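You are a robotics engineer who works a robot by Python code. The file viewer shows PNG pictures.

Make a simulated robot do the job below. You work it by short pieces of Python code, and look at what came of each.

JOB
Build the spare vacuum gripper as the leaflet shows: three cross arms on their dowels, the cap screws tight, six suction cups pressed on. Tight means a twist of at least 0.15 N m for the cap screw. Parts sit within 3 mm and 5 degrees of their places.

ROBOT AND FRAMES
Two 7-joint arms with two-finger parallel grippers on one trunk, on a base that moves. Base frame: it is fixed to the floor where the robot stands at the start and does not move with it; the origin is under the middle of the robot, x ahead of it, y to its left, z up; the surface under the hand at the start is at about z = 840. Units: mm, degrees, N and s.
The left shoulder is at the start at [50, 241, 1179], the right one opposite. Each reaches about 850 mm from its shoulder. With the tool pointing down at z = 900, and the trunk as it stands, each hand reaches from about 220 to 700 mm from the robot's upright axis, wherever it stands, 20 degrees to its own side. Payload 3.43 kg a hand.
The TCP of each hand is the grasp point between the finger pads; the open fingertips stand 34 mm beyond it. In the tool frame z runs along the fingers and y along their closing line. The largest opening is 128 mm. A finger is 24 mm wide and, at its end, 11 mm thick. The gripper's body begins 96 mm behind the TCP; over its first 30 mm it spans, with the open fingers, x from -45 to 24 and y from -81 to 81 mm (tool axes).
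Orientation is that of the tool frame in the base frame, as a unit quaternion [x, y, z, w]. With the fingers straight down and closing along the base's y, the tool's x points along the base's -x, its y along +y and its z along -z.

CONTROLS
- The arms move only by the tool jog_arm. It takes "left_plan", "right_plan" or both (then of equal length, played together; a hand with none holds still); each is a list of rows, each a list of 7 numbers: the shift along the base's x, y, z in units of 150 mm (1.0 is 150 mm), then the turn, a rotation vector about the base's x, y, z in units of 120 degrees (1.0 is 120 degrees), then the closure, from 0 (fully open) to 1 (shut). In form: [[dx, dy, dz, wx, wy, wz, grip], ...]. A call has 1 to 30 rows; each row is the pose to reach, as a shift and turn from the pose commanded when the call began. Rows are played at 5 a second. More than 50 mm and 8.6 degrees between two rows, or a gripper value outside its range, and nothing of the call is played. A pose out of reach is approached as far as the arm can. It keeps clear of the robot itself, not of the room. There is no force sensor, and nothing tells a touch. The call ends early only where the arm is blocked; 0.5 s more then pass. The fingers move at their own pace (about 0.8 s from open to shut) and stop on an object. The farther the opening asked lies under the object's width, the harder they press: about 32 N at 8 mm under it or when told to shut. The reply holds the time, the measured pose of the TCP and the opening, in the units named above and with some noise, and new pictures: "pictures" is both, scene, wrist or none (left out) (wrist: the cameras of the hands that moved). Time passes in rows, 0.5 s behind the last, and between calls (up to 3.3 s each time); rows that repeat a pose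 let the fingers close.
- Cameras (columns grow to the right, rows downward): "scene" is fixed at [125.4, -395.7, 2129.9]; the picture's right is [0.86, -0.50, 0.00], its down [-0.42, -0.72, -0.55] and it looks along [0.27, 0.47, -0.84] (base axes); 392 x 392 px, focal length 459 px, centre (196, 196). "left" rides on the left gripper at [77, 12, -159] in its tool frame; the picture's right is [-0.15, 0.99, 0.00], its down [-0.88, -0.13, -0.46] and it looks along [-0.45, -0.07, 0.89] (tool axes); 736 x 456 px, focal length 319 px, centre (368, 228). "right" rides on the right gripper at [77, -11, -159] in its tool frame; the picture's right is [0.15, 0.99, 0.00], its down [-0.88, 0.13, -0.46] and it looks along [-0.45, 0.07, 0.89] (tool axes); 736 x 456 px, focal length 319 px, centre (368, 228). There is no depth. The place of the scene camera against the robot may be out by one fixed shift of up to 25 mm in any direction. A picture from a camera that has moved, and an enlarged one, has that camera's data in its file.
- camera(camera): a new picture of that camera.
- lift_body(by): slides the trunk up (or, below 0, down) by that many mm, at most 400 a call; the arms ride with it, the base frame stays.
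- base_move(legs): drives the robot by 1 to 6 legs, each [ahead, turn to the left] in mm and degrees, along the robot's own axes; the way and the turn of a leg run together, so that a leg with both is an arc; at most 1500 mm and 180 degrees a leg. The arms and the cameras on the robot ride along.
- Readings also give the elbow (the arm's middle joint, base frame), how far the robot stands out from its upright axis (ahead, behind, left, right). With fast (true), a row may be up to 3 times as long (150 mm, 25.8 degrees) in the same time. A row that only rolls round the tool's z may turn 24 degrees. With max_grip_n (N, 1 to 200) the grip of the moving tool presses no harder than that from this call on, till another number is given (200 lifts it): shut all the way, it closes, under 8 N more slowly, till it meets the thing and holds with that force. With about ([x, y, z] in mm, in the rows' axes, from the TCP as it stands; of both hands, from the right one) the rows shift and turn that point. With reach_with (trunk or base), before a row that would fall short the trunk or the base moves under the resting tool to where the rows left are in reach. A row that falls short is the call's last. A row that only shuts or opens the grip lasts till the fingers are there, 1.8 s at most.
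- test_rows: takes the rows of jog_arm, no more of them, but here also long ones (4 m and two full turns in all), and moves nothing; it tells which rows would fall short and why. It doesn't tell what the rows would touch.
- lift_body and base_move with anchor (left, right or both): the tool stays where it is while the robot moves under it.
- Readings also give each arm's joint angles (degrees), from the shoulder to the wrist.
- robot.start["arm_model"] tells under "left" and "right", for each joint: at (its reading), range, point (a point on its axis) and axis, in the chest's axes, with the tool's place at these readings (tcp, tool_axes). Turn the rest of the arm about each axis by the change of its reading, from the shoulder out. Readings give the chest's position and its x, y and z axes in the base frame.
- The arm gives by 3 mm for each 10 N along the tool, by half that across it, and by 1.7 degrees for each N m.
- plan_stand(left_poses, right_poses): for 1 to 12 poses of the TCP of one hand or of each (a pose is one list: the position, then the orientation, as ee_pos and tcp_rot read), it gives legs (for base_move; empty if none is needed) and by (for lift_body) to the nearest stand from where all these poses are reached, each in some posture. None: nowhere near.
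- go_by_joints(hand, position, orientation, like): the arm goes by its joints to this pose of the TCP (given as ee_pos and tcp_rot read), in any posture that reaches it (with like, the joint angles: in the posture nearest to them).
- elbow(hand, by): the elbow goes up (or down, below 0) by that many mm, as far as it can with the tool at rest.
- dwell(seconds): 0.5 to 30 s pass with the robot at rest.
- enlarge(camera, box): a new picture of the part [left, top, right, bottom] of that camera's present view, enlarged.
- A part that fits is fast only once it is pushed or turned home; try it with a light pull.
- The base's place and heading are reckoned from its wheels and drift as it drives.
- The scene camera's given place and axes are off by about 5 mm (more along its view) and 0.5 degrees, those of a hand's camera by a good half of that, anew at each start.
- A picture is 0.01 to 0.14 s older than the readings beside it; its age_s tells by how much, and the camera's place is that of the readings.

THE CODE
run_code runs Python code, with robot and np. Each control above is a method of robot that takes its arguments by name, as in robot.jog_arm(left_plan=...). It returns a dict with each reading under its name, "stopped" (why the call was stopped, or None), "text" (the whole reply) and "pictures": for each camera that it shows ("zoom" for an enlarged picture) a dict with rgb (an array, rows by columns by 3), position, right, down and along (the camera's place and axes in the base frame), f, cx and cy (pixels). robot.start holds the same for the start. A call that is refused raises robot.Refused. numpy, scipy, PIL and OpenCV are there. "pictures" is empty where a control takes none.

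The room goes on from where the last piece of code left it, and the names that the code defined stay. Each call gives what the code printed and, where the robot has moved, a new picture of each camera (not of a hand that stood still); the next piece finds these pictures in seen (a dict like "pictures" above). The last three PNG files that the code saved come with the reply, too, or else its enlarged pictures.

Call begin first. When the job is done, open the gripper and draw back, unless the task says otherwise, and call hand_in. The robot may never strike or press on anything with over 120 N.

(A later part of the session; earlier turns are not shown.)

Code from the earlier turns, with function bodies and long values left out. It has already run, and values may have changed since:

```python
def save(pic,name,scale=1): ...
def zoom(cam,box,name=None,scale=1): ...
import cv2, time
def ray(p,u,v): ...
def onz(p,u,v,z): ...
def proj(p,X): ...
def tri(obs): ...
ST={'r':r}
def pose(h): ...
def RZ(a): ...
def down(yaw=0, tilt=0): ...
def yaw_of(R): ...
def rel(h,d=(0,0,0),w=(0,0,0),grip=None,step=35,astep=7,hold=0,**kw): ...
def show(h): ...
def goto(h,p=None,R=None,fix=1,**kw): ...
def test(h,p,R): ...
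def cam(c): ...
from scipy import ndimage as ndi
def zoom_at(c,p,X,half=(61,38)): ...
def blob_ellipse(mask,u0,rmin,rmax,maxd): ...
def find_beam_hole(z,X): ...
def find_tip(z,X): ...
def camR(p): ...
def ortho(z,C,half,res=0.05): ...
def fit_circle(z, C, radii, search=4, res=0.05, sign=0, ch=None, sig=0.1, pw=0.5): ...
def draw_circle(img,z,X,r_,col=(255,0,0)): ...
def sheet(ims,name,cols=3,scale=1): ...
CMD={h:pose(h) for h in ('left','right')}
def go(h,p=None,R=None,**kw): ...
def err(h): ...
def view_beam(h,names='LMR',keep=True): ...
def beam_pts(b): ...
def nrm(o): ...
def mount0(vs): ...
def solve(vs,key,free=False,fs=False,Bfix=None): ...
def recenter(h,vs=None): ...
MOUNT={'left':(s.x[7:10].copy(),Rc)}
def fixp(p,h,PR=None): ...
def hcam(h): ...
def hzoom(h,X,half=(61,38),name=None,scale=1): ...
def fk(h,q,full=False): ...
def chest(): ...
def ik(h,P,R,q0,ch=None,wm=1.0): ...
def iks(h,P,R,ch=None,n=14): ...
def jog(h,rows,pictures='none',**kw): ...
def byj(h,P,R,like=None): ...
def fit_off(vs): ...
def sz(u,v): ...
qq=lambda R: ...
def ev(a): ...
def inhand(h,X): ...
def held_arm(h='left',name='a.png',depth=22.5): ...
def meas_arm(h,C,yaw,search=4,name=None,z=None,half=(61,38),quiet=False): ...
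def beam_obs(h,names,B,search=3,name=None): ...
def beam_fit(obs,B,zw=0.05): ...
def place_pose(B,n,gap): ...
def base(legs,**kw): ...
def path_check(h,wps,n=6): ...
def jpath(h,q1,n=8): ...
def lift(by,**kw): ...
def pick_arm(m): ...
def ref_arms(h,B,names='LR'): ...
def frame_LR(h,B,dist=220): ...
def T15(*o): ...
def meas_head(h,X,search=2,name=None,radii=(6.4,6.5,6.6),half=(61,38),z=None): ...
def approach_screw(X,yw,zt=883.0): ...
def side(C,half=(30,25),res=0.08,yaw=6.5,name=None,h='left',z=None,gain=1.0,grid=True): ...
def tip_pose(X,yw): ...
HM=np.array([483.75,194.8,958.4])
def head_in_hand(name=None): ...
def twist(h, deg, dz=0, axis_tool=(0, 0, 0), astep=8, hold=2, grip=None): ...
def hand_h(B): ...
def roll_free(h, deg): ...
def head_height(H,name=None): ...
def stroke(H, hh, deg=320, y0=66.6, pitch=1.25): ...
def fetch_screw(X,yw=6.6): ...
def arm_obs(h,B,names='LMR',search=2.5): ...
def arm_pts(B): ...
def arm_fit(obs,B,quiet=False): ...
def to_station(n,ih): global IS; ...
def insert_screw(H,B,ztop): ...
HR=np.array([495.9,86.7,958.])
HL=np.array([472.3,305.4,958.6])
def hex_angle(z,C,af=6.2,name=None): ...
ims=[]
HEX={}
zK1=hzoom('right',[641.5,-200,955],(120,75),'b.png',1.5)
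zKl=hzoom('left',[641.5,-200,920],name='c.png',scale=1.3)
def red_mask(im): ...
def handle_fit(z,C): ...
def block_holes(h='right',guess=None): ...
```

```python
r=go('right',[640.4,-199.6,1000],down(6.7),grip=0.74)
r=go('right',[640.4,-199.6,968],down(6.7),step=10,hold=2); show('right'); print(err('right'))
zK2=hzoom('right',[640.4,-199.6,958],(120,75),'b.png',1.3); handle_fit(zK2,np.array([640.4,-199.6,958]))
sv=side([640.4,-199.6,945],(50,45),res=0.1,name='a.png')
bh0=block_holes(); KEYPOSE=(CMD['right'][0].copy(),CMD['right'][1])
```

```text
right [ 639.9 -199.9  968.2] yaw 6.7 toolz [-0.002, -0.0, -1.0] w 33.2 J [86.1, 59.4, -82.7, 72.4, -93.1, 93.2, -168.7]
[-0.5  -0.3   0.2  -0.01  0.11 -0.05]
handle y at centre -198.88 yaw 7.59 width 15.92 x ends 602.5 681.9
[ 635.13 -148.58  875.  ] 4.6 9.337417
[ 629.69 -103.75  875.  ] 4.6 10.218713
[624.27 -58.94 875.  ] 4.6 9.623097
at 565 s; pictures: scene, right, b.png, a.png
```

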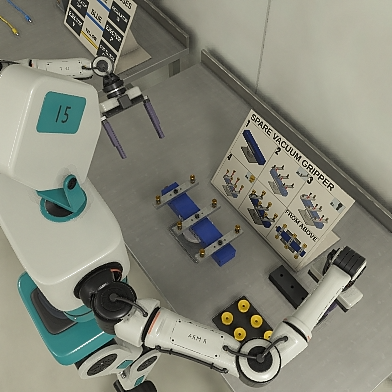

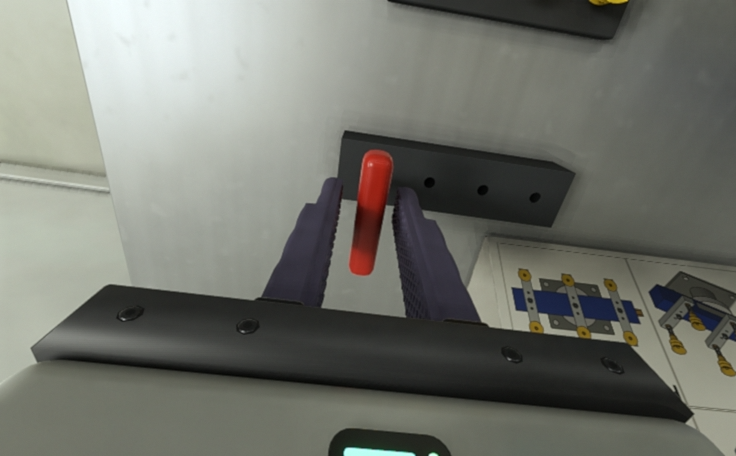

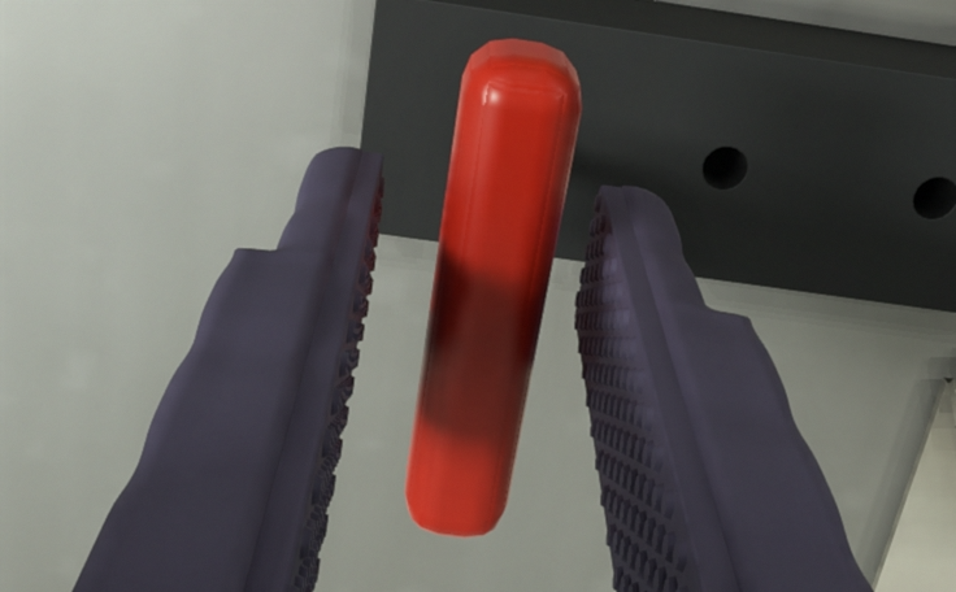

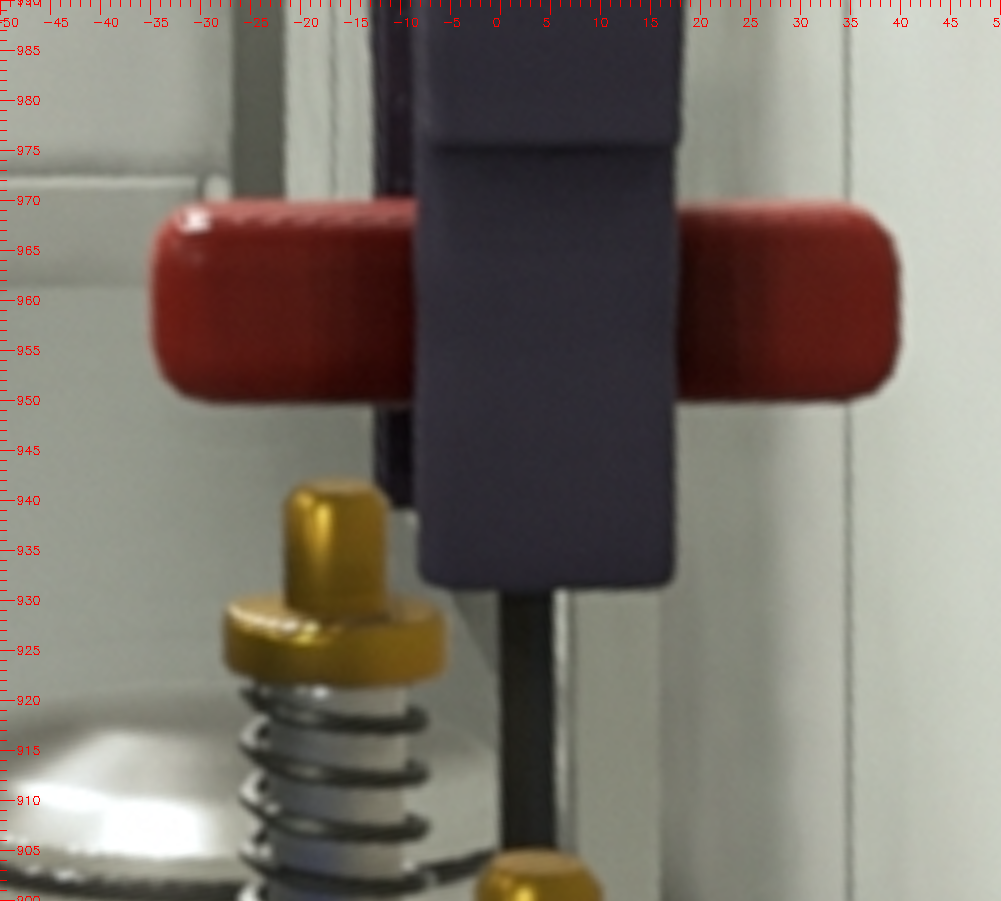

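```python
r=rel('right',[0.2,0.55,0],hold=1)
r=rel('right',grip=0.85,hold=1); r=rel('right',grip=1.0,hold=3); show('right')
bh0=block_holes(); KEYPOSE=(CMD['right'][0].copy(),CMD['right'][1]); KEYREL=[inhand('right',f['X']) for f in bh0]
r=rel('right',[0,0,36],step=3,hold=1); show('right')
r=rel('right',[0,0,34],step=10,hold=1); show('right')
r=go('right',[600,-120,1060],down(-10),step=20,hold=2); show('right')
```

```text
right [ 641.5 -199.8  967.3] yaw 6.5 toolz [0.0, 0.0, -1.0] w 14.9 J [86.1, 59.2, -82.7, 72.4, -93.1, 93.2, -168.6]
[ 634.76 -148.83  875.  ] 4.6 9.05354
[ 629.33 -104.02  875.  ] 4.6 10.651441
[623.9  -59.22 875.  ] 4.6 9.581098
right [ 639.7 -200.  1004.4] yaw 6.7 toolz [0.0, 0.0, -1.0] w 14.9 J [89.7, 58.8, -81.4, 71.8, -92.7, 98.0, -168.7]
right [ 640.8 -199.8 1035.6] yaw 6.5 toolz [-0.002, -0.0, -1.0] w 14.9 J [93.1, 57.9, -80.3, 70.4, -92.6, 102.2, -169.1]
right [ 600.2 -120.2 1060.2] yaw -10.0 toolz [0.0, 0.004, -1.0] w 14.9 J [93.8, 58.4, -77.7, 87.9, -88.3, 105.5, -135.0]
at 573 s; pictures: scene, right, 871_zoom.png, 872_zoom.png, 873_zoom.png
```

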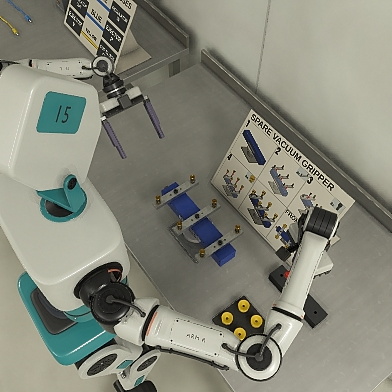

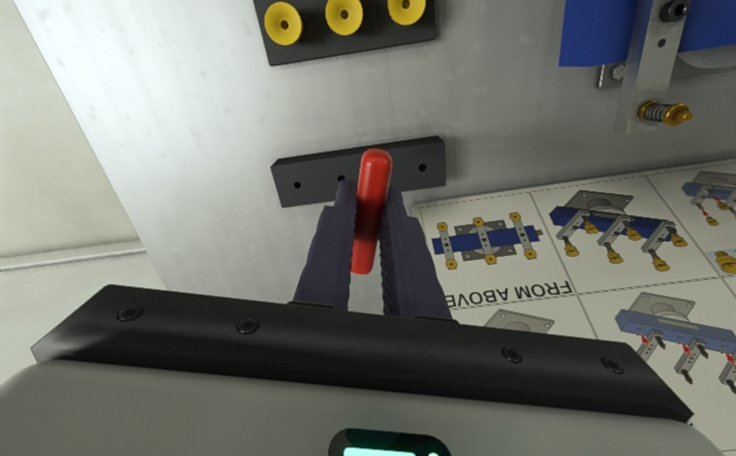

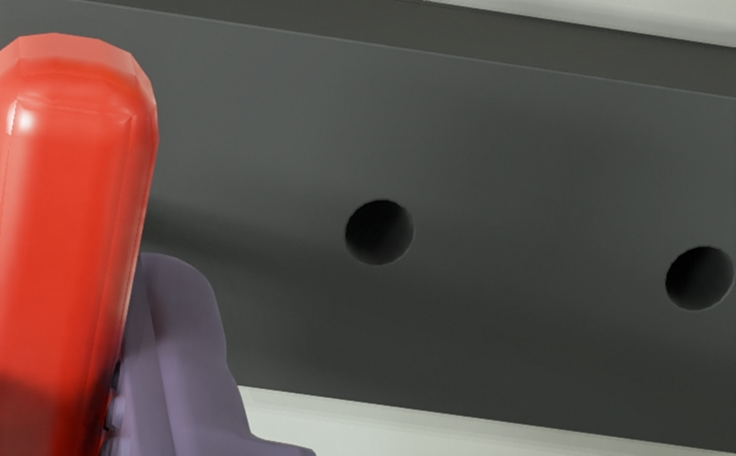

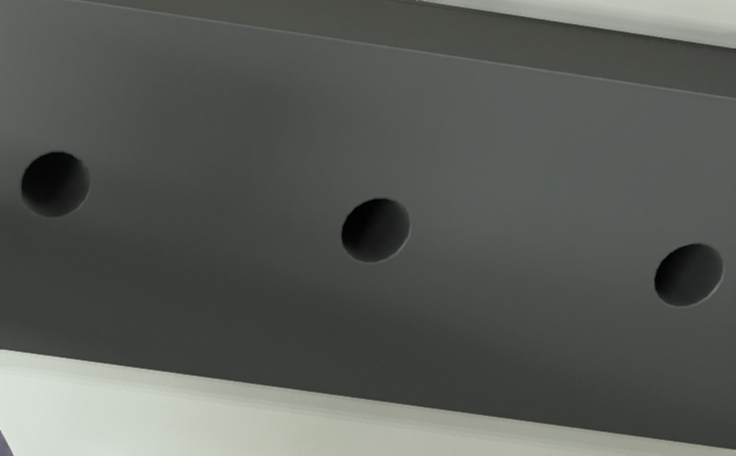

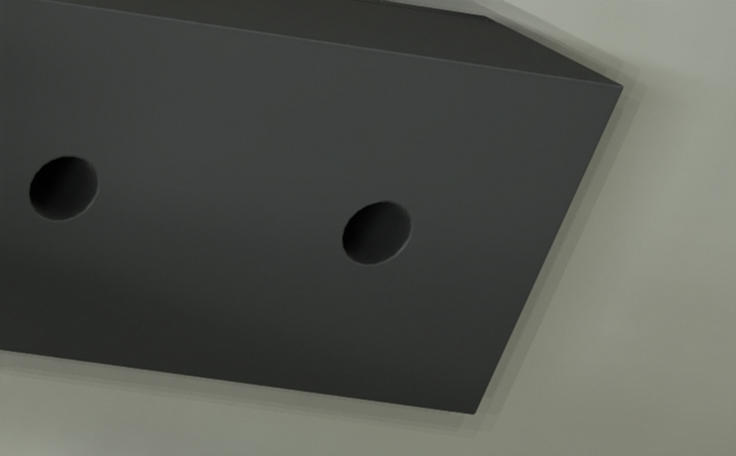

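```python
r=go('right',[560,-50,1112],down(6.6),step=20); show('right')
assert not r['stopped']
r=go('right',[505,10,1112],down(6.6),step=20); show('right')
assert not r['stopped']
r=go('right',[471.6,305,1112],down(6.6),step=20,hold=2); show('right'); print(err('right'))
sv=side([471.6,305,995],(30,35),name='a.png',gain=1.3)
```

```text
right [ 560.4  -51.  1112. ] yaw 6.8 toolz [0.0, -0.002, -1.0] w 14.9 J [105.8, 54.3, -84.2, 97.0, -78.2, 107.4, -136.7]
right [ 504.1    8.8 1112.5] yaw 6.7 toolz [0.0, -0.002, -1.0] w 14.9 J [106.1, 51.4, -81.9, 109.5, -73.1, 105.9, -120.4]
right [ 471.5  304.4 1111.8] yaw 6.7 toolz [0.004, 0.002, -1.0] w 14.9 J [108.8, 0.6, -84.4, 81.4, -72.3, 98.1, -98.5]
[-0.1  -0.6  -0.2   0.13 -0.22  0.05]
at 580 s; pictures: scene, right, a.png
```

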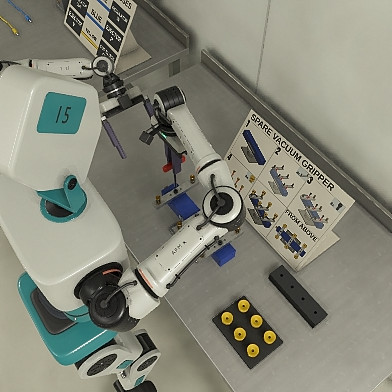

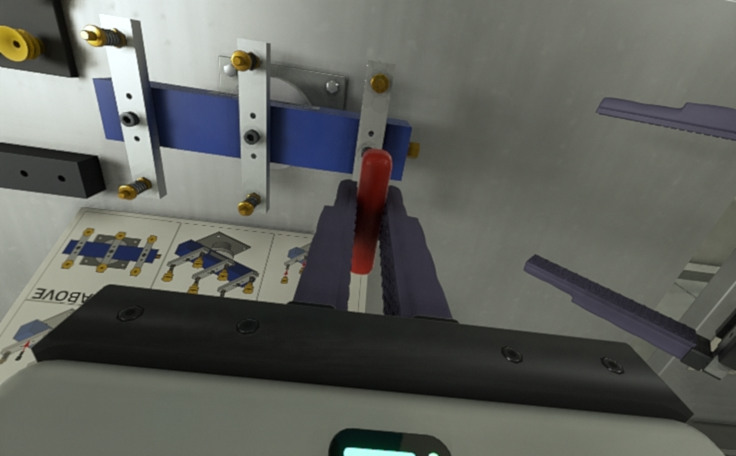

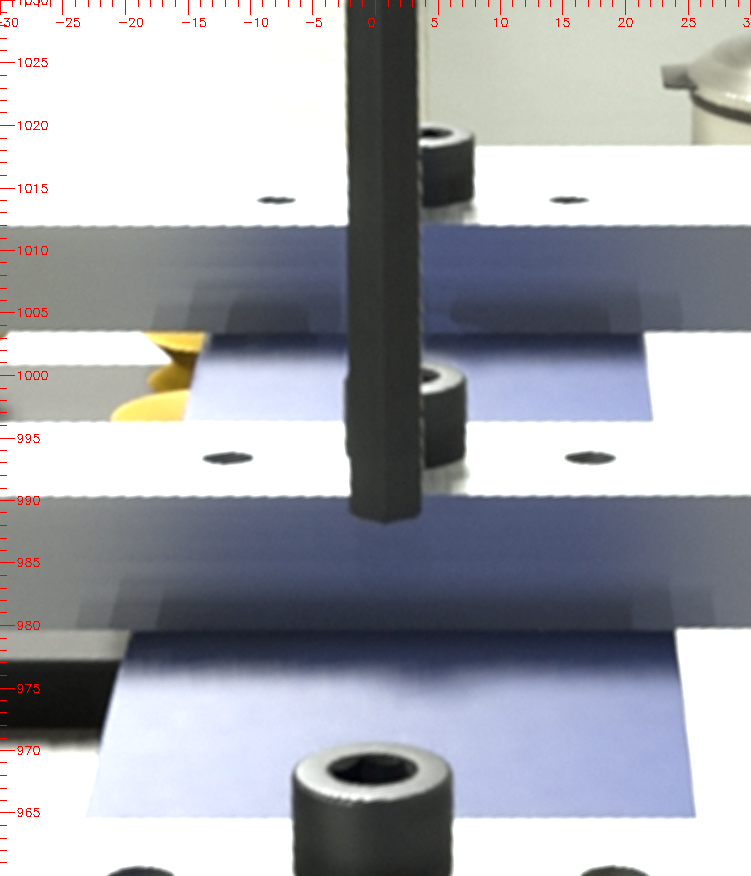

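```python
def left_view_pose(X,az,dist=380,el=23):
    a=96.6+az; C=np.array(X,float)+dist*ev(a)+[0,0,dist*np.tan(np.radians(el))]
    R=down(a+180,90-el-27); return C-R.apply(MOUNT['left'][0]),R
for n,H in (('L',HL),('M',HM),('R',HR)):
    print(n); path_check('left',[left_view_pose(H+[0,0,10],az) for az in (8,-32)],n=4)
```

```text
L
[ 405.03  513.77 1054.85] [  9. 111. -15. 121. -35.  58. 108.] 0.0 23 [  84.  738. 1303.]
[ 554.7   508.26 1054.85] [-63. 143.  40.  59. -18.  93.  64.] 0.0 3 [ 326.  644. 1299.]
M
[ 416.48  403.17 1054.65] [ 87.  79. -79. 131. -64.  62. 147.] 0.0 13 [ 160.  753. 1198.]
[ 566.15  397.66 1054.65] [ 98.  37. -97.  67. -43.  91.  89.] 0.0 24 [ 350.  640. 1231.]
R
[ 428.63  295.07 1054.25] [106.  58. -99. 132. -75.  48. 171.] 0.0 1 [ 262.  713. 1243.]
[ 578.3   289.56 1054.25] [ 96.  24. -94.  65. -44.  85.  98.] 0.0 30 [ 386.  582. 1228.]
at 580 s; pictures: none, as the robot has not moved
```

```python
KL=124.0
def edge_center(sv,z0,z1,hw,c0=0,search=2.5):
    g=np.log(sv['raw'].astype(float)+8); a,b=sv['a'],sv['b']; m=(b>=z0)&(b<=z1); res=a[1]-a[0]
    d=np.abs(ndi.gaussian_filter1d(g[m],0.12/res,axis=1,order=1)).sum(2); d=np.sqrt(d).mean(0)
    best=(-1,)
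    for w in np.arange(hw[0],hw[1]+1e-6,0.02):
        cs=np.arange(c0-search,c0+search,0.01); s=np.interp(cs-w,a,d)*np.interp(cs+w,a,d); i=s.argmax()
        if s[i]>best[0]: best=(s[i],cs[i],w)
    return best[1],best[2]
def key_view(H,ztop,gap,name=None):
    # H: screw xy, ztop: head top in the left camera's frame
    c=CMD['left'][0]+CMD['left'][1].apply(MOUNT['left'][0]); a=np.degrees(np.arctan2(c[1]-H[1],c[0]-H[0]))-90
    sv=side([H[0],H[1],ztop+3],(14,13),res=0.04,yaw=a,gain=1.4)
    hc,hw=edge_center(sv,ztop-6,ztop-1.5,(6.2,6.8)); kc,kw=edge_center(sv,ztop+gap+1.2,ztop+gap+9,(2.7,3.45),hc)
    im=sv['im']
    for cc,w,zz in ((hc,hw,ztop-4),(kc,kw,ztop+gap+4)):
        for s_ in (-1,1):
            x=int(round((cc+s_*w-sv['a'][0])/0.04)); y=int((sv['b'][0]-zz)/0.04); cv2.line(im,(x,y-12),(x,y+12),(0,255,0),1)
    if name: save(im,name)
    print('view %.1f head %.2f (w %.2f) key %.2f (w %.2f) -> need %.2f'%(a,hc,2*hw,kc,2*kw,hc-kc)); return ev(a)[:2],hc-kc,im
r=go('right',[470.8,304.9,1112],down(52.2))
r=go('right',[470.8,304.9,967.6+3+KL],down(52.2),step=6,hold=2); show('right')
v1=key_view(HL,968.6,3,'a.png')
P,R=left_view_pose(HL+[0,0,10],-35,340); print(test('left',P,R),P)
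```

```text
right [ 470.7  304.6 1094.5] yaw 52.0 toolz [-0.003, -0.004, -1.0] w 14.9 J [104.7, 0.5, -82.7, 82.7, -76.1, 99.1, -142.6]
view 5.2 head -0.98 (w 12.60) key -1.00 (w 5.52) -> need 0.02
every row is in reach [ 546.18  468.49 1037.87]
at 583 s; pictures: scene, right, a.png
```

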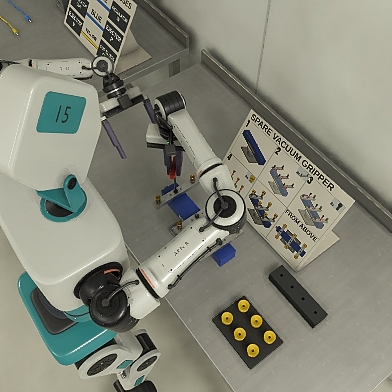

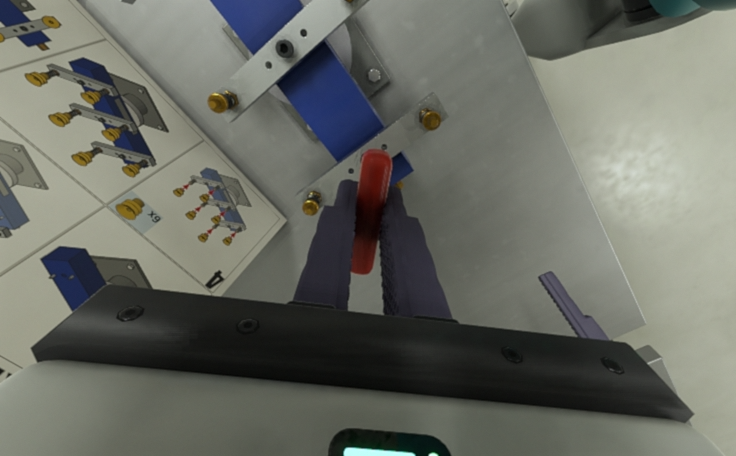

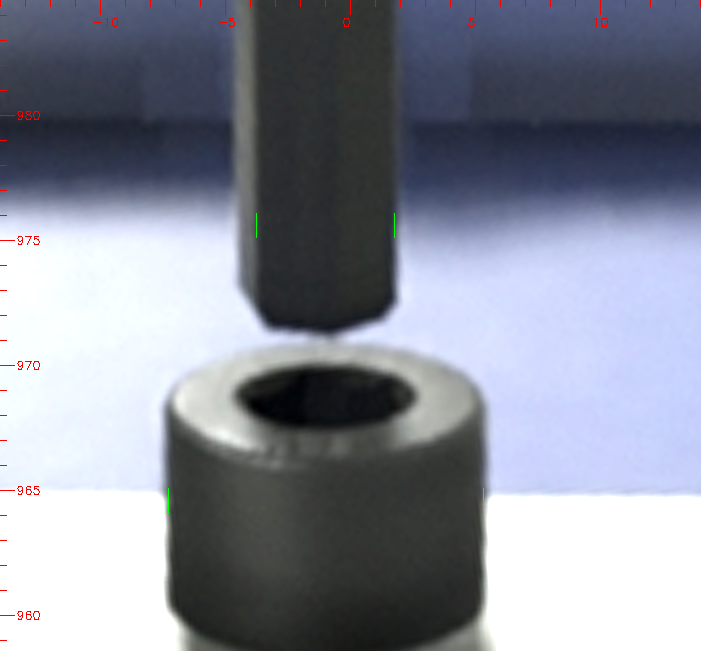

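```python
def key_view(H,ztop,gap,name=None):
    c=CMD['left'][0]+CMD['left'][1].apply(MOUNT['left'][0]); a=np.degrees(np.arctan2(c[1]-H[1],c[0]-H[0]))-90
    sv=side([H[0],H[1],ztop+3],(14,13),res=0.04,yaw=a,gain=1.4)
    th=(yaw_of(CMD['right'][1])+30-a+30)%60-30; we=3.25*np.cos(np.radians(th))
    hc,hw=edge_center(sv,ztop-6,ztop-1.5,(6.2,6.8)); kc,kw=edge_center(sv,ztop+gap+1.5,ztop+gap+7,(we-0.12,we+0.12),hc)
    im=sv['im']
    for cc,w,zz in ((hc,hw,ztop-4),(kc,kw,ztop+gap+4)):
        for s_ in (-1,1):
            x=int(round((cc+s_*w-sv['a'][0])/0.04)); y=int((sv['b'][0]-zz)/0.04); cv2.line(im,(x,y-12),(x,y+12),(0,255,0),1)
    if name: save(im,name)
    print('view %.1f head %.2f (w %.2f) key %.2f (w %.2f exp %.2f) -> need %.2f'%(a,hc,2*hw,kc,2*kw,2*we,hc-kc)); return ev(a)[:2],hc-kc,im
v1=key_view(HL,968.6,3,'a.png')
r=go('left',P+[0,0,8],R,step=20,astep=5,hold=3); show('left'); print(err('left'))
v2=key_view(HL,968.6,3,'b.png')
d=np.linalg.solve(np.array([v1[0],v2[0]]),[v1[1],v2[1]]); print(d)
```

```text
view 5.2 head -0.98 (w 12.60) key -1.37 (w 6.26 exp 6.22) -> need 0.39
left [ 545.9  468.6 1045.3] yaw -118.5 toolz [-0.306, -0.564, -0.767] w 128.2 J [101.4, 43.4, -105.2, 65.9, -40.4, 95.4, 78.2]
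[-0.28  0.11 -0.57  0.03 -0.12 -0.14]
view -28.4 head -0.94 (w 12.68) key -1.49 (w 6.25 exp 6.41) -> need 0.55
[ 0.43 -0.37]
at 585 s; pictures: scene, left, a.png, b.png
```

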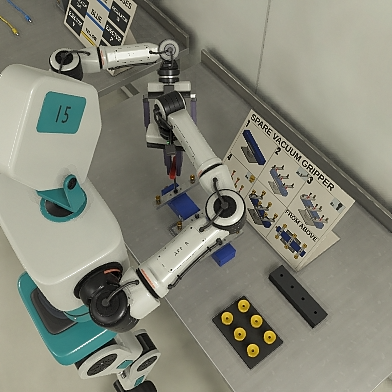

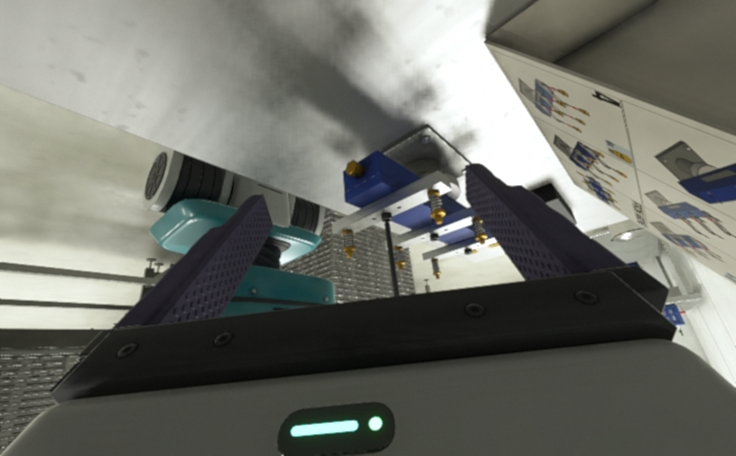

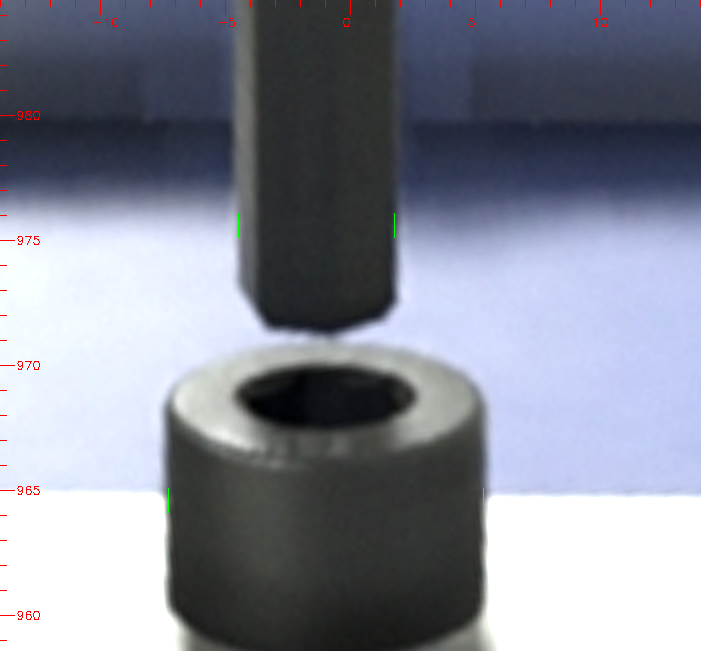

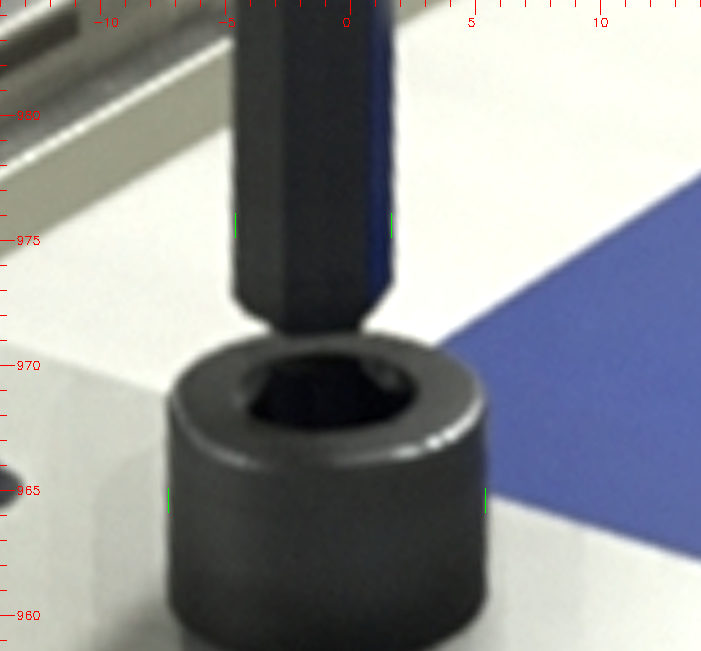

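```python
BA=np.array([483.6,195.4,945.2,6.6,110,19,10])
def tcp_height(quiet=True):
    B=arm_fit(arm_obs('right',BA,search=3.5),BA,quiet=quiet); return CMD['right'][0][2]-B[2]-14,B
r=rel('right',[d[0],d[1],-2.5],step=1.5,hold=2)
v=key_view(HL,968.6,1,'a.png'); h0,B0=tcp_height(False); z0=CMD['right'][0][2]; print(h0)
if abs(v[1])<0.35:
    for dz in (2,2,2):
        r=rel('right',[0,0,-dz],step=0.7,hold=2); h1,B1=tcp_height(); print('cmd down %.1f real %.2f'%(z0-CMD['right'][0][2],h0-h1),B1[:4]-B0[:4])
        if (z0-CMD['right'][0][2])-(h0-h1)>1.0: break
    v=key_view(HL,968.6,1,'b.png')
```

```text
view -28.4 head -1.12 (w 12.64) key -0.78 (w 6.21 exp 6.41) -> need -0.34
arms [484.65 196.18 945.15   7.1 ] ['L-', 'L+', 'M-', 'M+'] rms 0.034
132.94924106753626
cmd down 2.0 real 1.89 [-0.02 -0.15 -0.11 -0.01]
cmd down 4.0 real 4.51 [ 0.04 -0.26  0.51 -0.  ]
cmd down 6.0 real 5.65 [ 0.   -0.26 -0.35 -0.  ]
view -28.4 head -1.08 (w 12.64) key -0.90 (w 6.21 exp 6.41) -> need -0.18
at 589 s; pictures: scene, right, a.png, b.png
```

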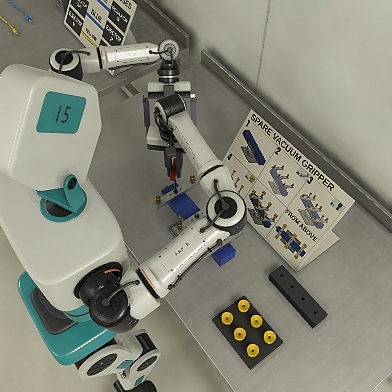

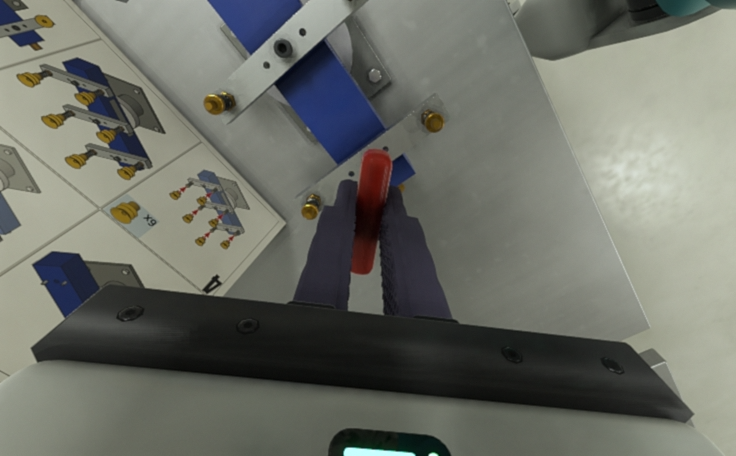

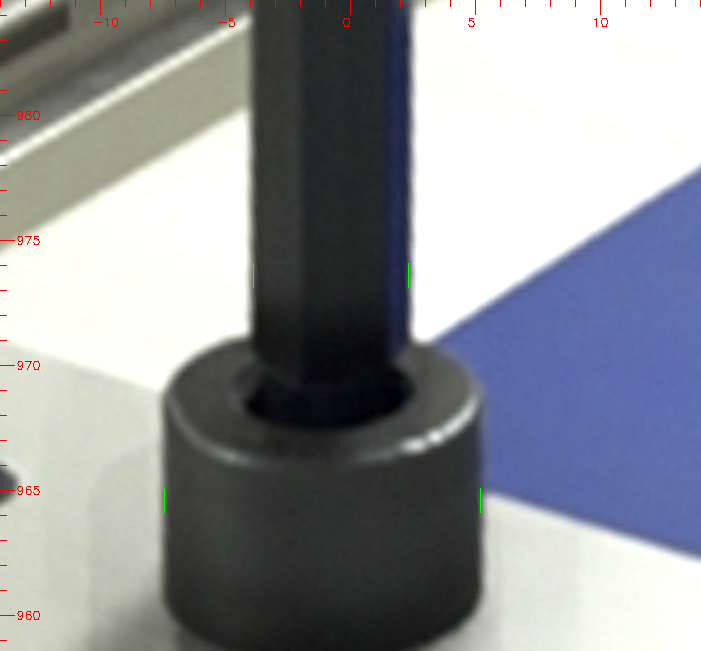

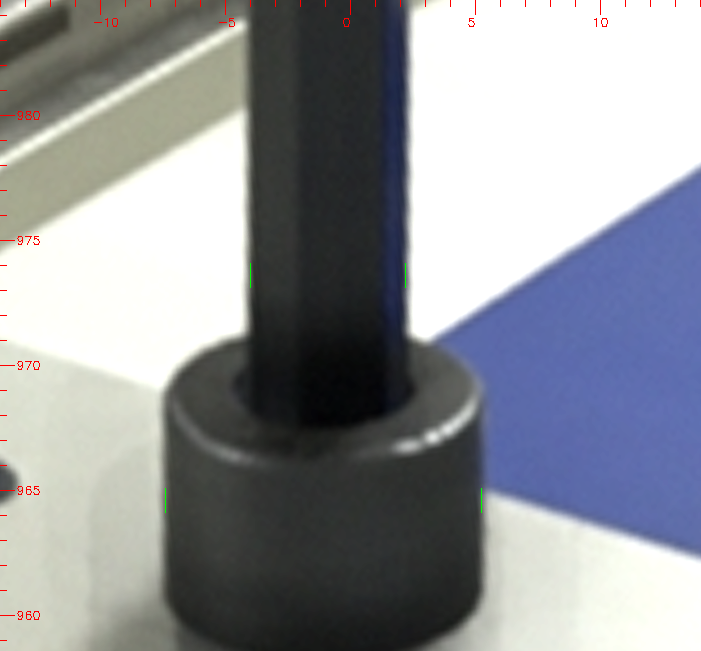

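```python
def handle_angle(name=None):
    P,R=CMD['right']; z=hzoom('right',P+R.apply([0,0,8]),(120,75))
    xs=np.r_[np.arange(-30,-22,0.25),np.arange(18,30,0.25)]; ys=np.arange(-14,14,0.03)
    X=np.stack([xs[:,None]+0*ys,0*xs[:,None]+ys,np.full((len(xs),len(ys)),10.)],-1).reshape(-1,3)
    uv=proj(z,P+R.apply(X)).reshape(len(xs),len(ys),2).astype(np.float32)-0.5
    im=cv2.remap(z['rgb'],uv[...,0],uv[...,1],cv2.INTER_LINEAR).astype(float); m=(im[...,0]>1.7*im[...,1]+5)
    ok=m.sum(1)>300; c=np.array([(ys[r_][0]+ys[r_][-1])/2 for r_ in m[ok]]); k=np.polyfit(xs[ok],c,1)
    if name: save(z,name)
    return np.degrees(np.arctan(k[0]))
AX=(-0.7,0.4,124)
def kstat(tag=''):
    e=err('right'); print(tag,'yaw %.1f'%yaw_of(CMD['right'][1]),'lag %.2f'%e[5],'pos',e[:3],'w',ST['r']['right_gripper_width'],'handle %.2f'%handle_angle(),'J7',ST['r']['right_joint angles'][6])
r=rel('right',[0,0,-0.4],hold=1); kstat('start')
for i in range(3):
    r=twist('right',50,dz=-0.17,axis_tool=AX,astep=6); kstat(50*(i+1))
v=key_view(HL,968.2,1,'b.png')
```

```text
start yaw 52.2 lag -0.25 pos [ 0.07 -0.13  0.7 ] w 14.9 handle -1.41 J7 -142.4
50 yaw 2.2 lag 0.09 pos [-0.15  0.4   0.87] w 14.9 handle -1.35 J7 -92.9
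100 yaw -47.8 lag -0.21 pos [0.63 0.52 0.24] w 14.9 handle -1.09 J7 -44.0
150 yaw -97.8 lag -0.23 pos [ 0.06 -0.48  0.21] w 14.9 handle -1.49 J7 4.1
view -28.4 head -1.12 (w 12.64) key -1.16 (w 5.92 exp 6.08) -> need 0.04
at 597 s; pictures: scene, right, b.png
```

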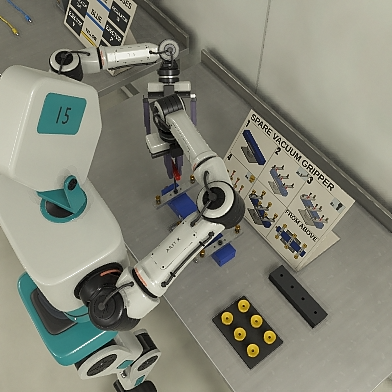

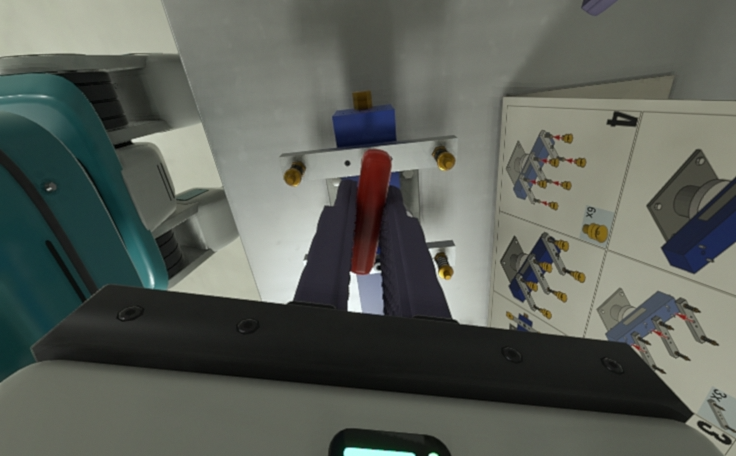

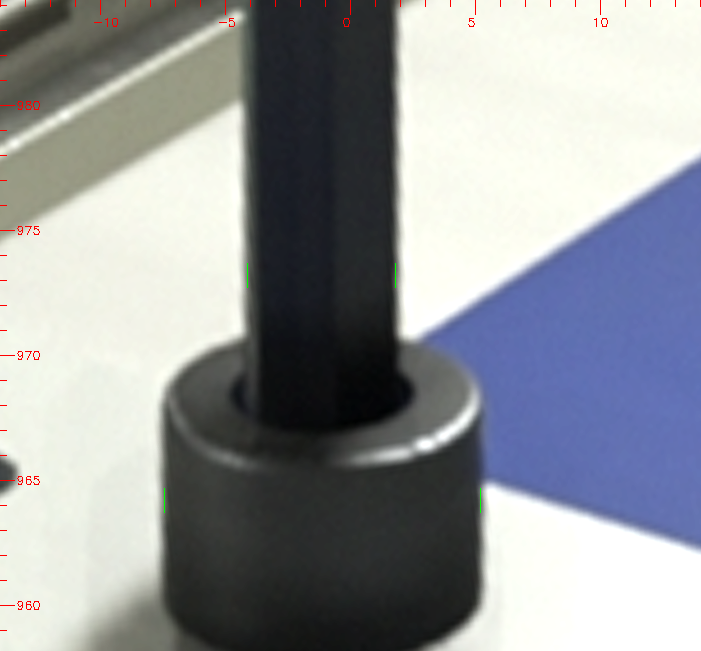

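```python
def turn_until(maxdeg,step=5,base_=-1.35,thr=1.2,w0=14.9):
    tot=0
    while tot<maxdeg and ST['r']['right_joint angles'][6]<162:
        r=twist('right',step,dz=-1.25*step/360,axis_tool=AX,astep=2.5,hold=1); tot+=step
        if r['stopped']: return tot
        e=err('right'); ha=handle_angle(); w=r['right_gripper_width']
        print(tot,'lag %.2f'%e[5],'w',w,'handle %.2f'%ha,e[:3])
        if abs(ha-base_)>thr or w>w0+0.35 or e[5]>0.7: break
    return tot
tot=turn_until(130)
v=key_view(HL,968.2,1,'b.png')
```

```text
5 lag -0.11 w 14.9 handle -1.41 [ 0.3  -0.4   0.23]
10 lag 0.07 w 14.9 handle -1.38 [ 0.23 -0.52  0.24]
15 lag 0.12 w 14.9 handle -1.33 [-0.24 -0.43  0.26]
20 lag 0.06 w 14.9 handle -1.35 [ 0.39 -1.33  1.68]
25 lag 0.19 w 14.9 handle -1.34 [-0.08 -1.43  1.6 ]
30 lag 0.01 w 14.9 handle -1.31 [ 0.15 -1.23  1.61]
35 lag 0.09 w 14.9 handle -1.27 [-0.52 -0.01  0.73]
40 lag -0.00 w 14.9 handle -1.25 [-0.99 -1.9   1.15]
45 lag 0.36 w 14.9 handle -1.24 [-0.95 -1.97  1.17]
50 lag 0.07 w 14.9 handle -1.24 [-0.72 -1.64  1.18]
55 lag 0.09 w 14.9 handle -1.23 [-1.08 -1.4   1.2 ]
60 lag 0.29 w 14.9 handle -1.31 [-0.74 -1.16  1.92]
65 lag 0.16 w 14.9 handle -1.59 [-0.69 -1.12  1.94]
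70 lag 0.32 w 14.9 handle -1.90 [-0.94 -1.17  1.95]
75 lag 0.37 w 14.9 handle -2.00 [-1.18 -1.31  1.97]
80 lag 0.32 w 14.9 handle -2.02 [-1.42 -1.46  1.99]
85 lag 0.28 w 14.9 handle -1.62 [-0.96 -0.99  2.01]
90 lag 0.35 w 14.9 handle -1.44 [-1.19 -1.03  2.02]
95 lag 0.51 w 14.9 handle -1.44 [-1.21 -1.06  2.04]
100 lag 0.55 w 14.9 handle -1.45 [-1.43 -1.2   2.06]
105 lag 0.65 w 14.9 handle -1.45 [-1.14 -0.83  2.07]
110 lag 0.62 w 14.9 handle -1.49 [-1.54 -1.06  2.09]
115 lag 0.64 w 14.9 handle -1.51 [-2.84 -0.79  0.61]
120 lag 0.46 w 14.9 handle -1.51 [-2.64 -0.22  0.63]
125 lag 0.75 w 14.9 handle -1.54 [-1.92  0.15  0.74]
view -28.4 head -0.94 (w 12.60) key -0.92 (w 6.14 exp 6.26) -> need -0.02
at 616 s; pictures: scene, right, b.png
```

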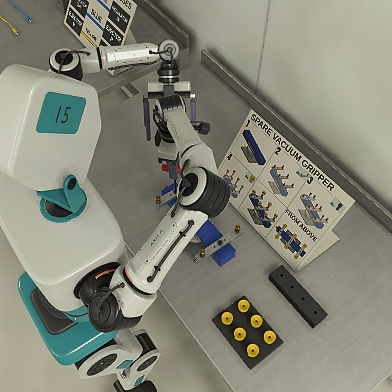

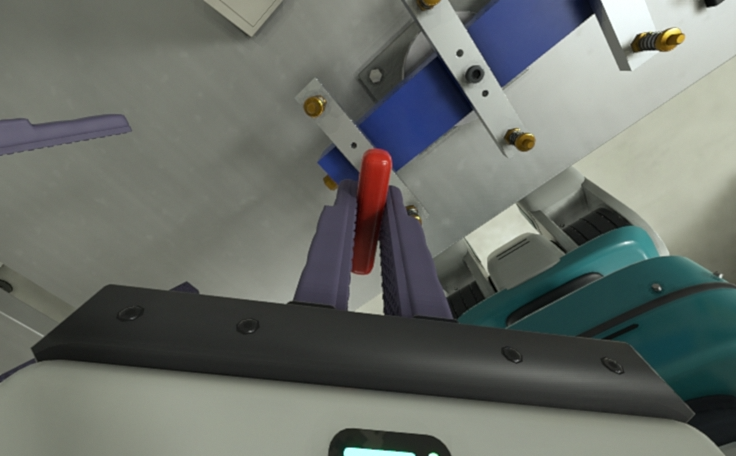

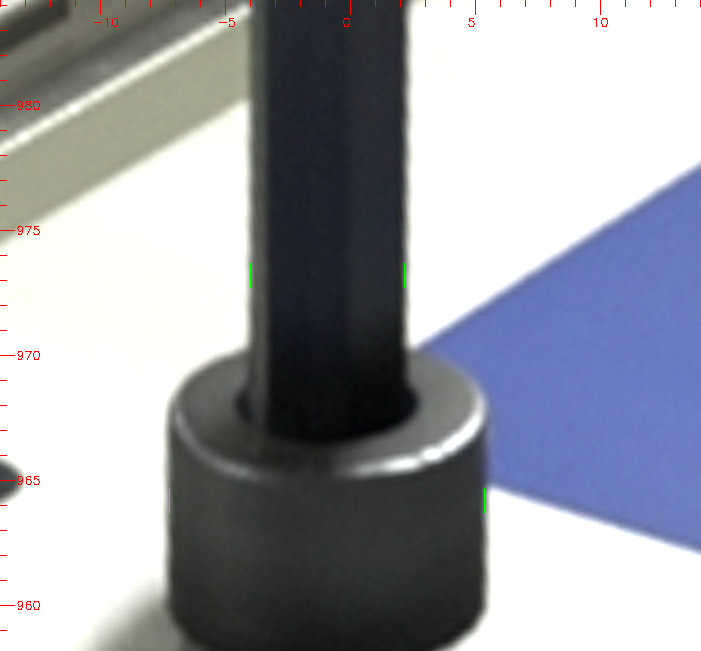

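```python
def true_lag():
    B=arm_fit(arm_obs('right',BA,search=4),BA,quiet=True); return -B[3],B
def probe(steps):
    for s_ in steps:
        if s_: r=twist('right',s_,axis_tool=AX,astep=1,hold=2)
        l,B=true_lag(); print('turn',s_,'vision lag %.2f'%(l+6.6),'reading %.2f'%err('right')[5],B[:3],'w',ST['r']['right_gripper_width'],'handle %.2f'%handle_angle())
probe([0,-1,-1,-1,1,1,1])
```

```text
turn 0 vision lag 0.49 reading 0.75 [483.67 195.67 944.12] w 14.9 handle -1.53
turn -1 vision lag -0.31 reading -0.04 [485.22 195.88 944.05] w 14.9 handle -1.54
turn -1 vision lag -0.29 reading 0.05 [485.24 195.79 944.51] w 14.9 handle -1.53
turn -1 vision lag -0.29 reading 0.03 [485.18 195.87 944.06] w 14.9 handle -1.52
turn 1 vision lag -0.25 reading -0.06 [485.08 195.83 944.07] w 14.9 handle -1.52
turn 1 vision lag -0.06 reading 0.22 [484.69 195.83 943.84] w 14.9 handle -1.52
turn 1 vision lag 0.41 reading 0.60 [483.81 195.65 944.09] w 14.9 handle -1.51
at 620 s; pictures: scene, 993_zoom.png, 994_zoom.png, 995_zoom.png
```

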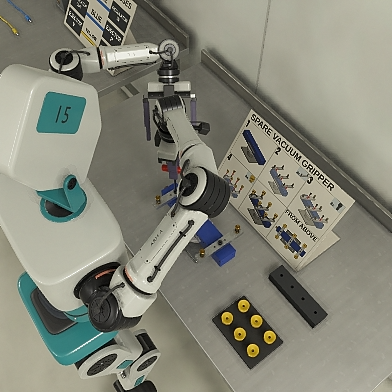

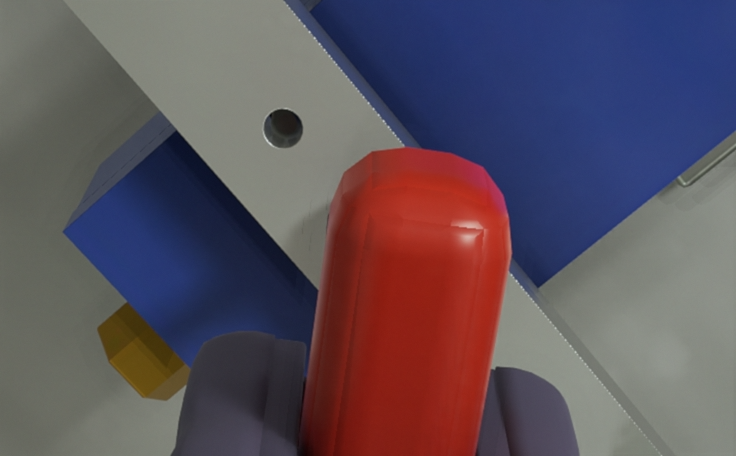

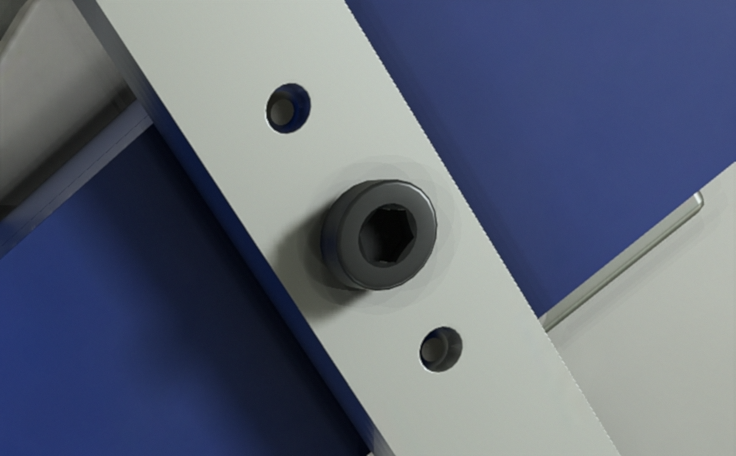

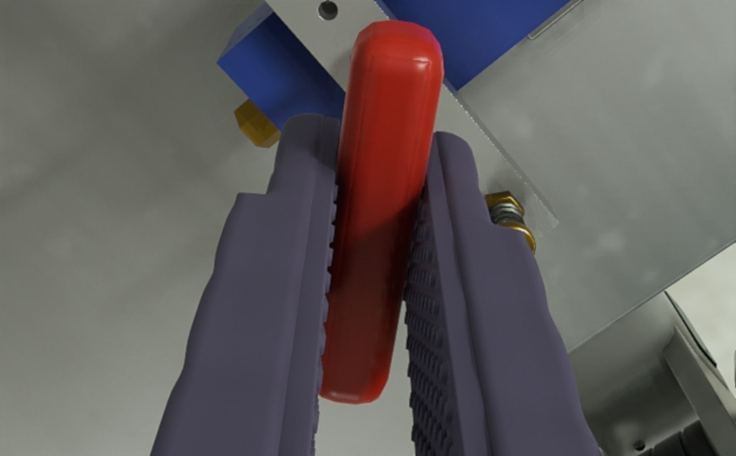

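```python
r=twist('right',1,axis_tool=AX,astep=1,hold=2); print(err('right'))
r=twist('right',-2.5,axis_tool=AX,astep=1,hold=2)
r=rel('right',[0,0,8],step=1.5,hold=1); r=rel('right',[0,0,14],step=5,hold=1); print(err('right'),handle_angle())
v=key_view(HL,968.0,15,'b.png')
yM=HEX['M']-30; print(yM, ST['r']['right_joint angles'])
def yaw_to(y):
    dy=(y-yaw_of(CMD['right'][1]))%360
    if ST['r']['right_joint angles'][6]-dy<-168: dy-=360
    return rel('right',w=[0,0,dy],astep=8)
yaw_to(yM)
r=go('right',[483.4,195.3,CMD['right'][0][2]],down(yM),step=20)
r=go('right',[483.4,195.3,966.9+3+KL],down(yM),step=6,hold=2); show('right')
PA,RA=left_view_pose(HM+[0,0,10],-35,380); PB,RB=left_view_pose(HM+[0,0,10],3,390); print(PA,PB,test('left',PA,RA),test('left',PB,RB))
```

```text
[-0.92 -0.43  1.64 -0.26 -0.02  0.62]
[-0.43  0.83 -0.46 -0.04 -0.11 -0.03] -1.4775125488642136
code87:5: RuntimeWarning: Mean of empty slice.
  d=np.abs(ndi.gaussian_filter1d(g[m],0.12/res,axis=1,order=1)).sum(2); d=np.sqrt(d).mean(0)
numpy/_core/_methods.py:136: RuntimeWarning: invalid value encountered in divide
  ret = um.true_divide(
Traceback (most recent call last):
  File "code93", line 5, in <module>
    v=key_view(HL,968.0,15,'b.png')
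  File "code88", line 6, in key_view
    hc,hw=edge_center(sv,ztop-6,ztop-1.5,(6.2,6.8)); kc,kw=edge_center(sv,ztop+gap+1.5,ztop+gap+7,(we-0.12,we+0.12),hc)
                                                           ~~~~~~~~~~~^^^^^^^^^^^^^^^^^^^^^^^^^^^^^^^^^^^^^^^^^^^^^^^^^
  File "code87", line 10, in edge_center
    return best[1],best[2]
           ~~~~^^^
IndexError: tuple index out of range
at 625 s; pictures: scene, right, 1001_zoom.png, 1002_zoom.png
```

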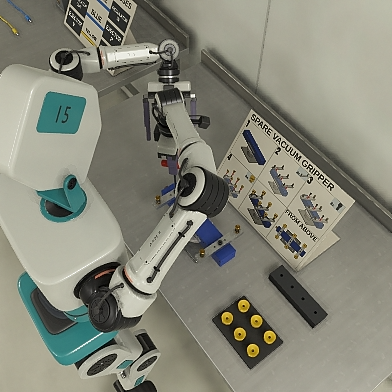

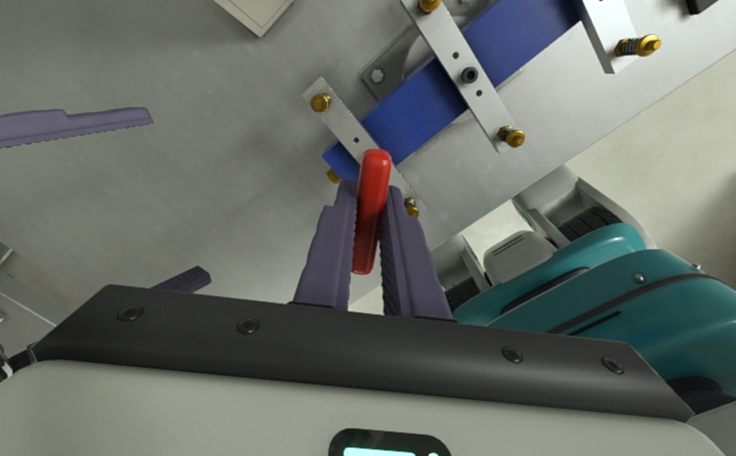

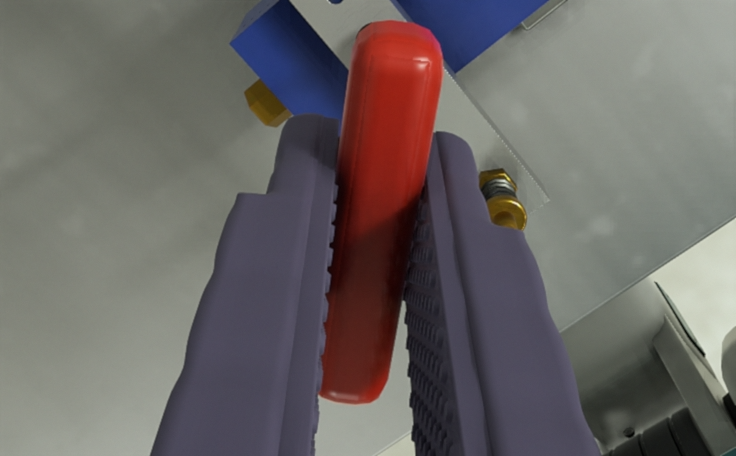

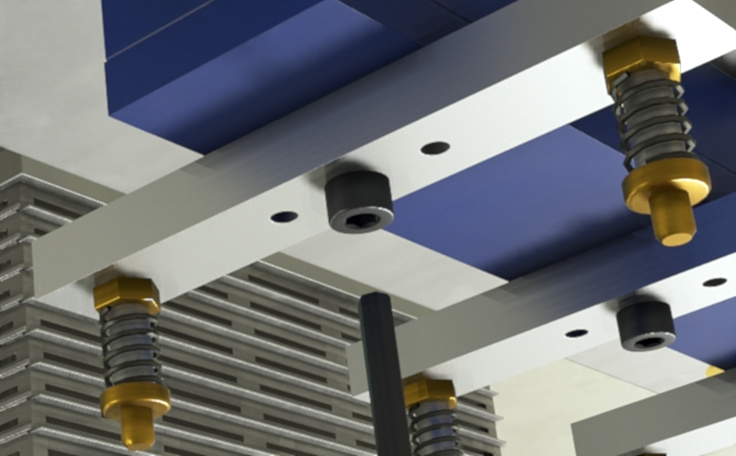

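```python
yM=HEX['M']-30; print(yM, ST['r']['right_joint angles'])
def yaw_to(y):
    dy=(y-yaw_of(CMD['right'][1]))%360
    if ST['r']['right_joint angles'][6]-dy<-168: dy-=360
    return rel('right',w=[0,0,dy],astep=8)
yaw_to(yM)
r=go('right',[483.2,195.0,CMD['right'][0][2]],down(yM),step=20)
r=go('right',[483.2,195.0,966.9+2.5+KL],down(yM),step=6,hold=2); show('right')
PA,RA=left_view_pose(HM+[0,0,10],-35,400); PB,RB=left_view_pose(HM+[0,0,10],3,420); print(PA,PB,test('left',PA,RA),test('left',PB,RB))
def two_views(H,ztop,gap,poses):
    vs=[]
    for (P,R),nm in zip(poses,('a.png','b.png')):
        r=go('left',P,R,step=20,astep=5,hold=3); assert not r['stopped']
        vs.append(key_view(H,ztop,gap,nm))
    d=np.linalg.solve(np.array([v[0] for v in vs]),[v[1] for v in vs]); print('need',d); return d
d=two_views(HM,968.5,3,[(PA,RA),(PB,RB)]); show('left')
```

```text
23.225968286076835 [129.5, -2.3, -110.3, 81.7, -47.0, 78.6, 118.7]
right [ 482.4  195.1 1093.8] yaw 23.1 toolz [0.0, 0.0, -1.0] w 14.9 J [103.9, 20.4, -81.7, 99.8, -74.7, 100.5, -116.2]
[ 586.17  410.66 1063.14] [ 428.22  447.68 1071.63] every row is in reach every row is in reach
view -28.4 head -0.64 (w 12.64) key -1.38 (w 5.80 exp 6.04) -> need 0.74
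view 9.6 head -1.32 (w 12.56) key -2.08 (w 6.24 exp 6.24) -> need 0.76
need [ 0.79 -0.1 ]
left [ 428.6  447.1 1070.4] yaw -80.5 toolz [0.109, -0.636, -0.764] w 128.2 J [118.1, 80.2, -109.7, 121.0, -52.3, 66.8, 129.6]
at 638 s; pictures: scene, right, left, a.png, b.png
```

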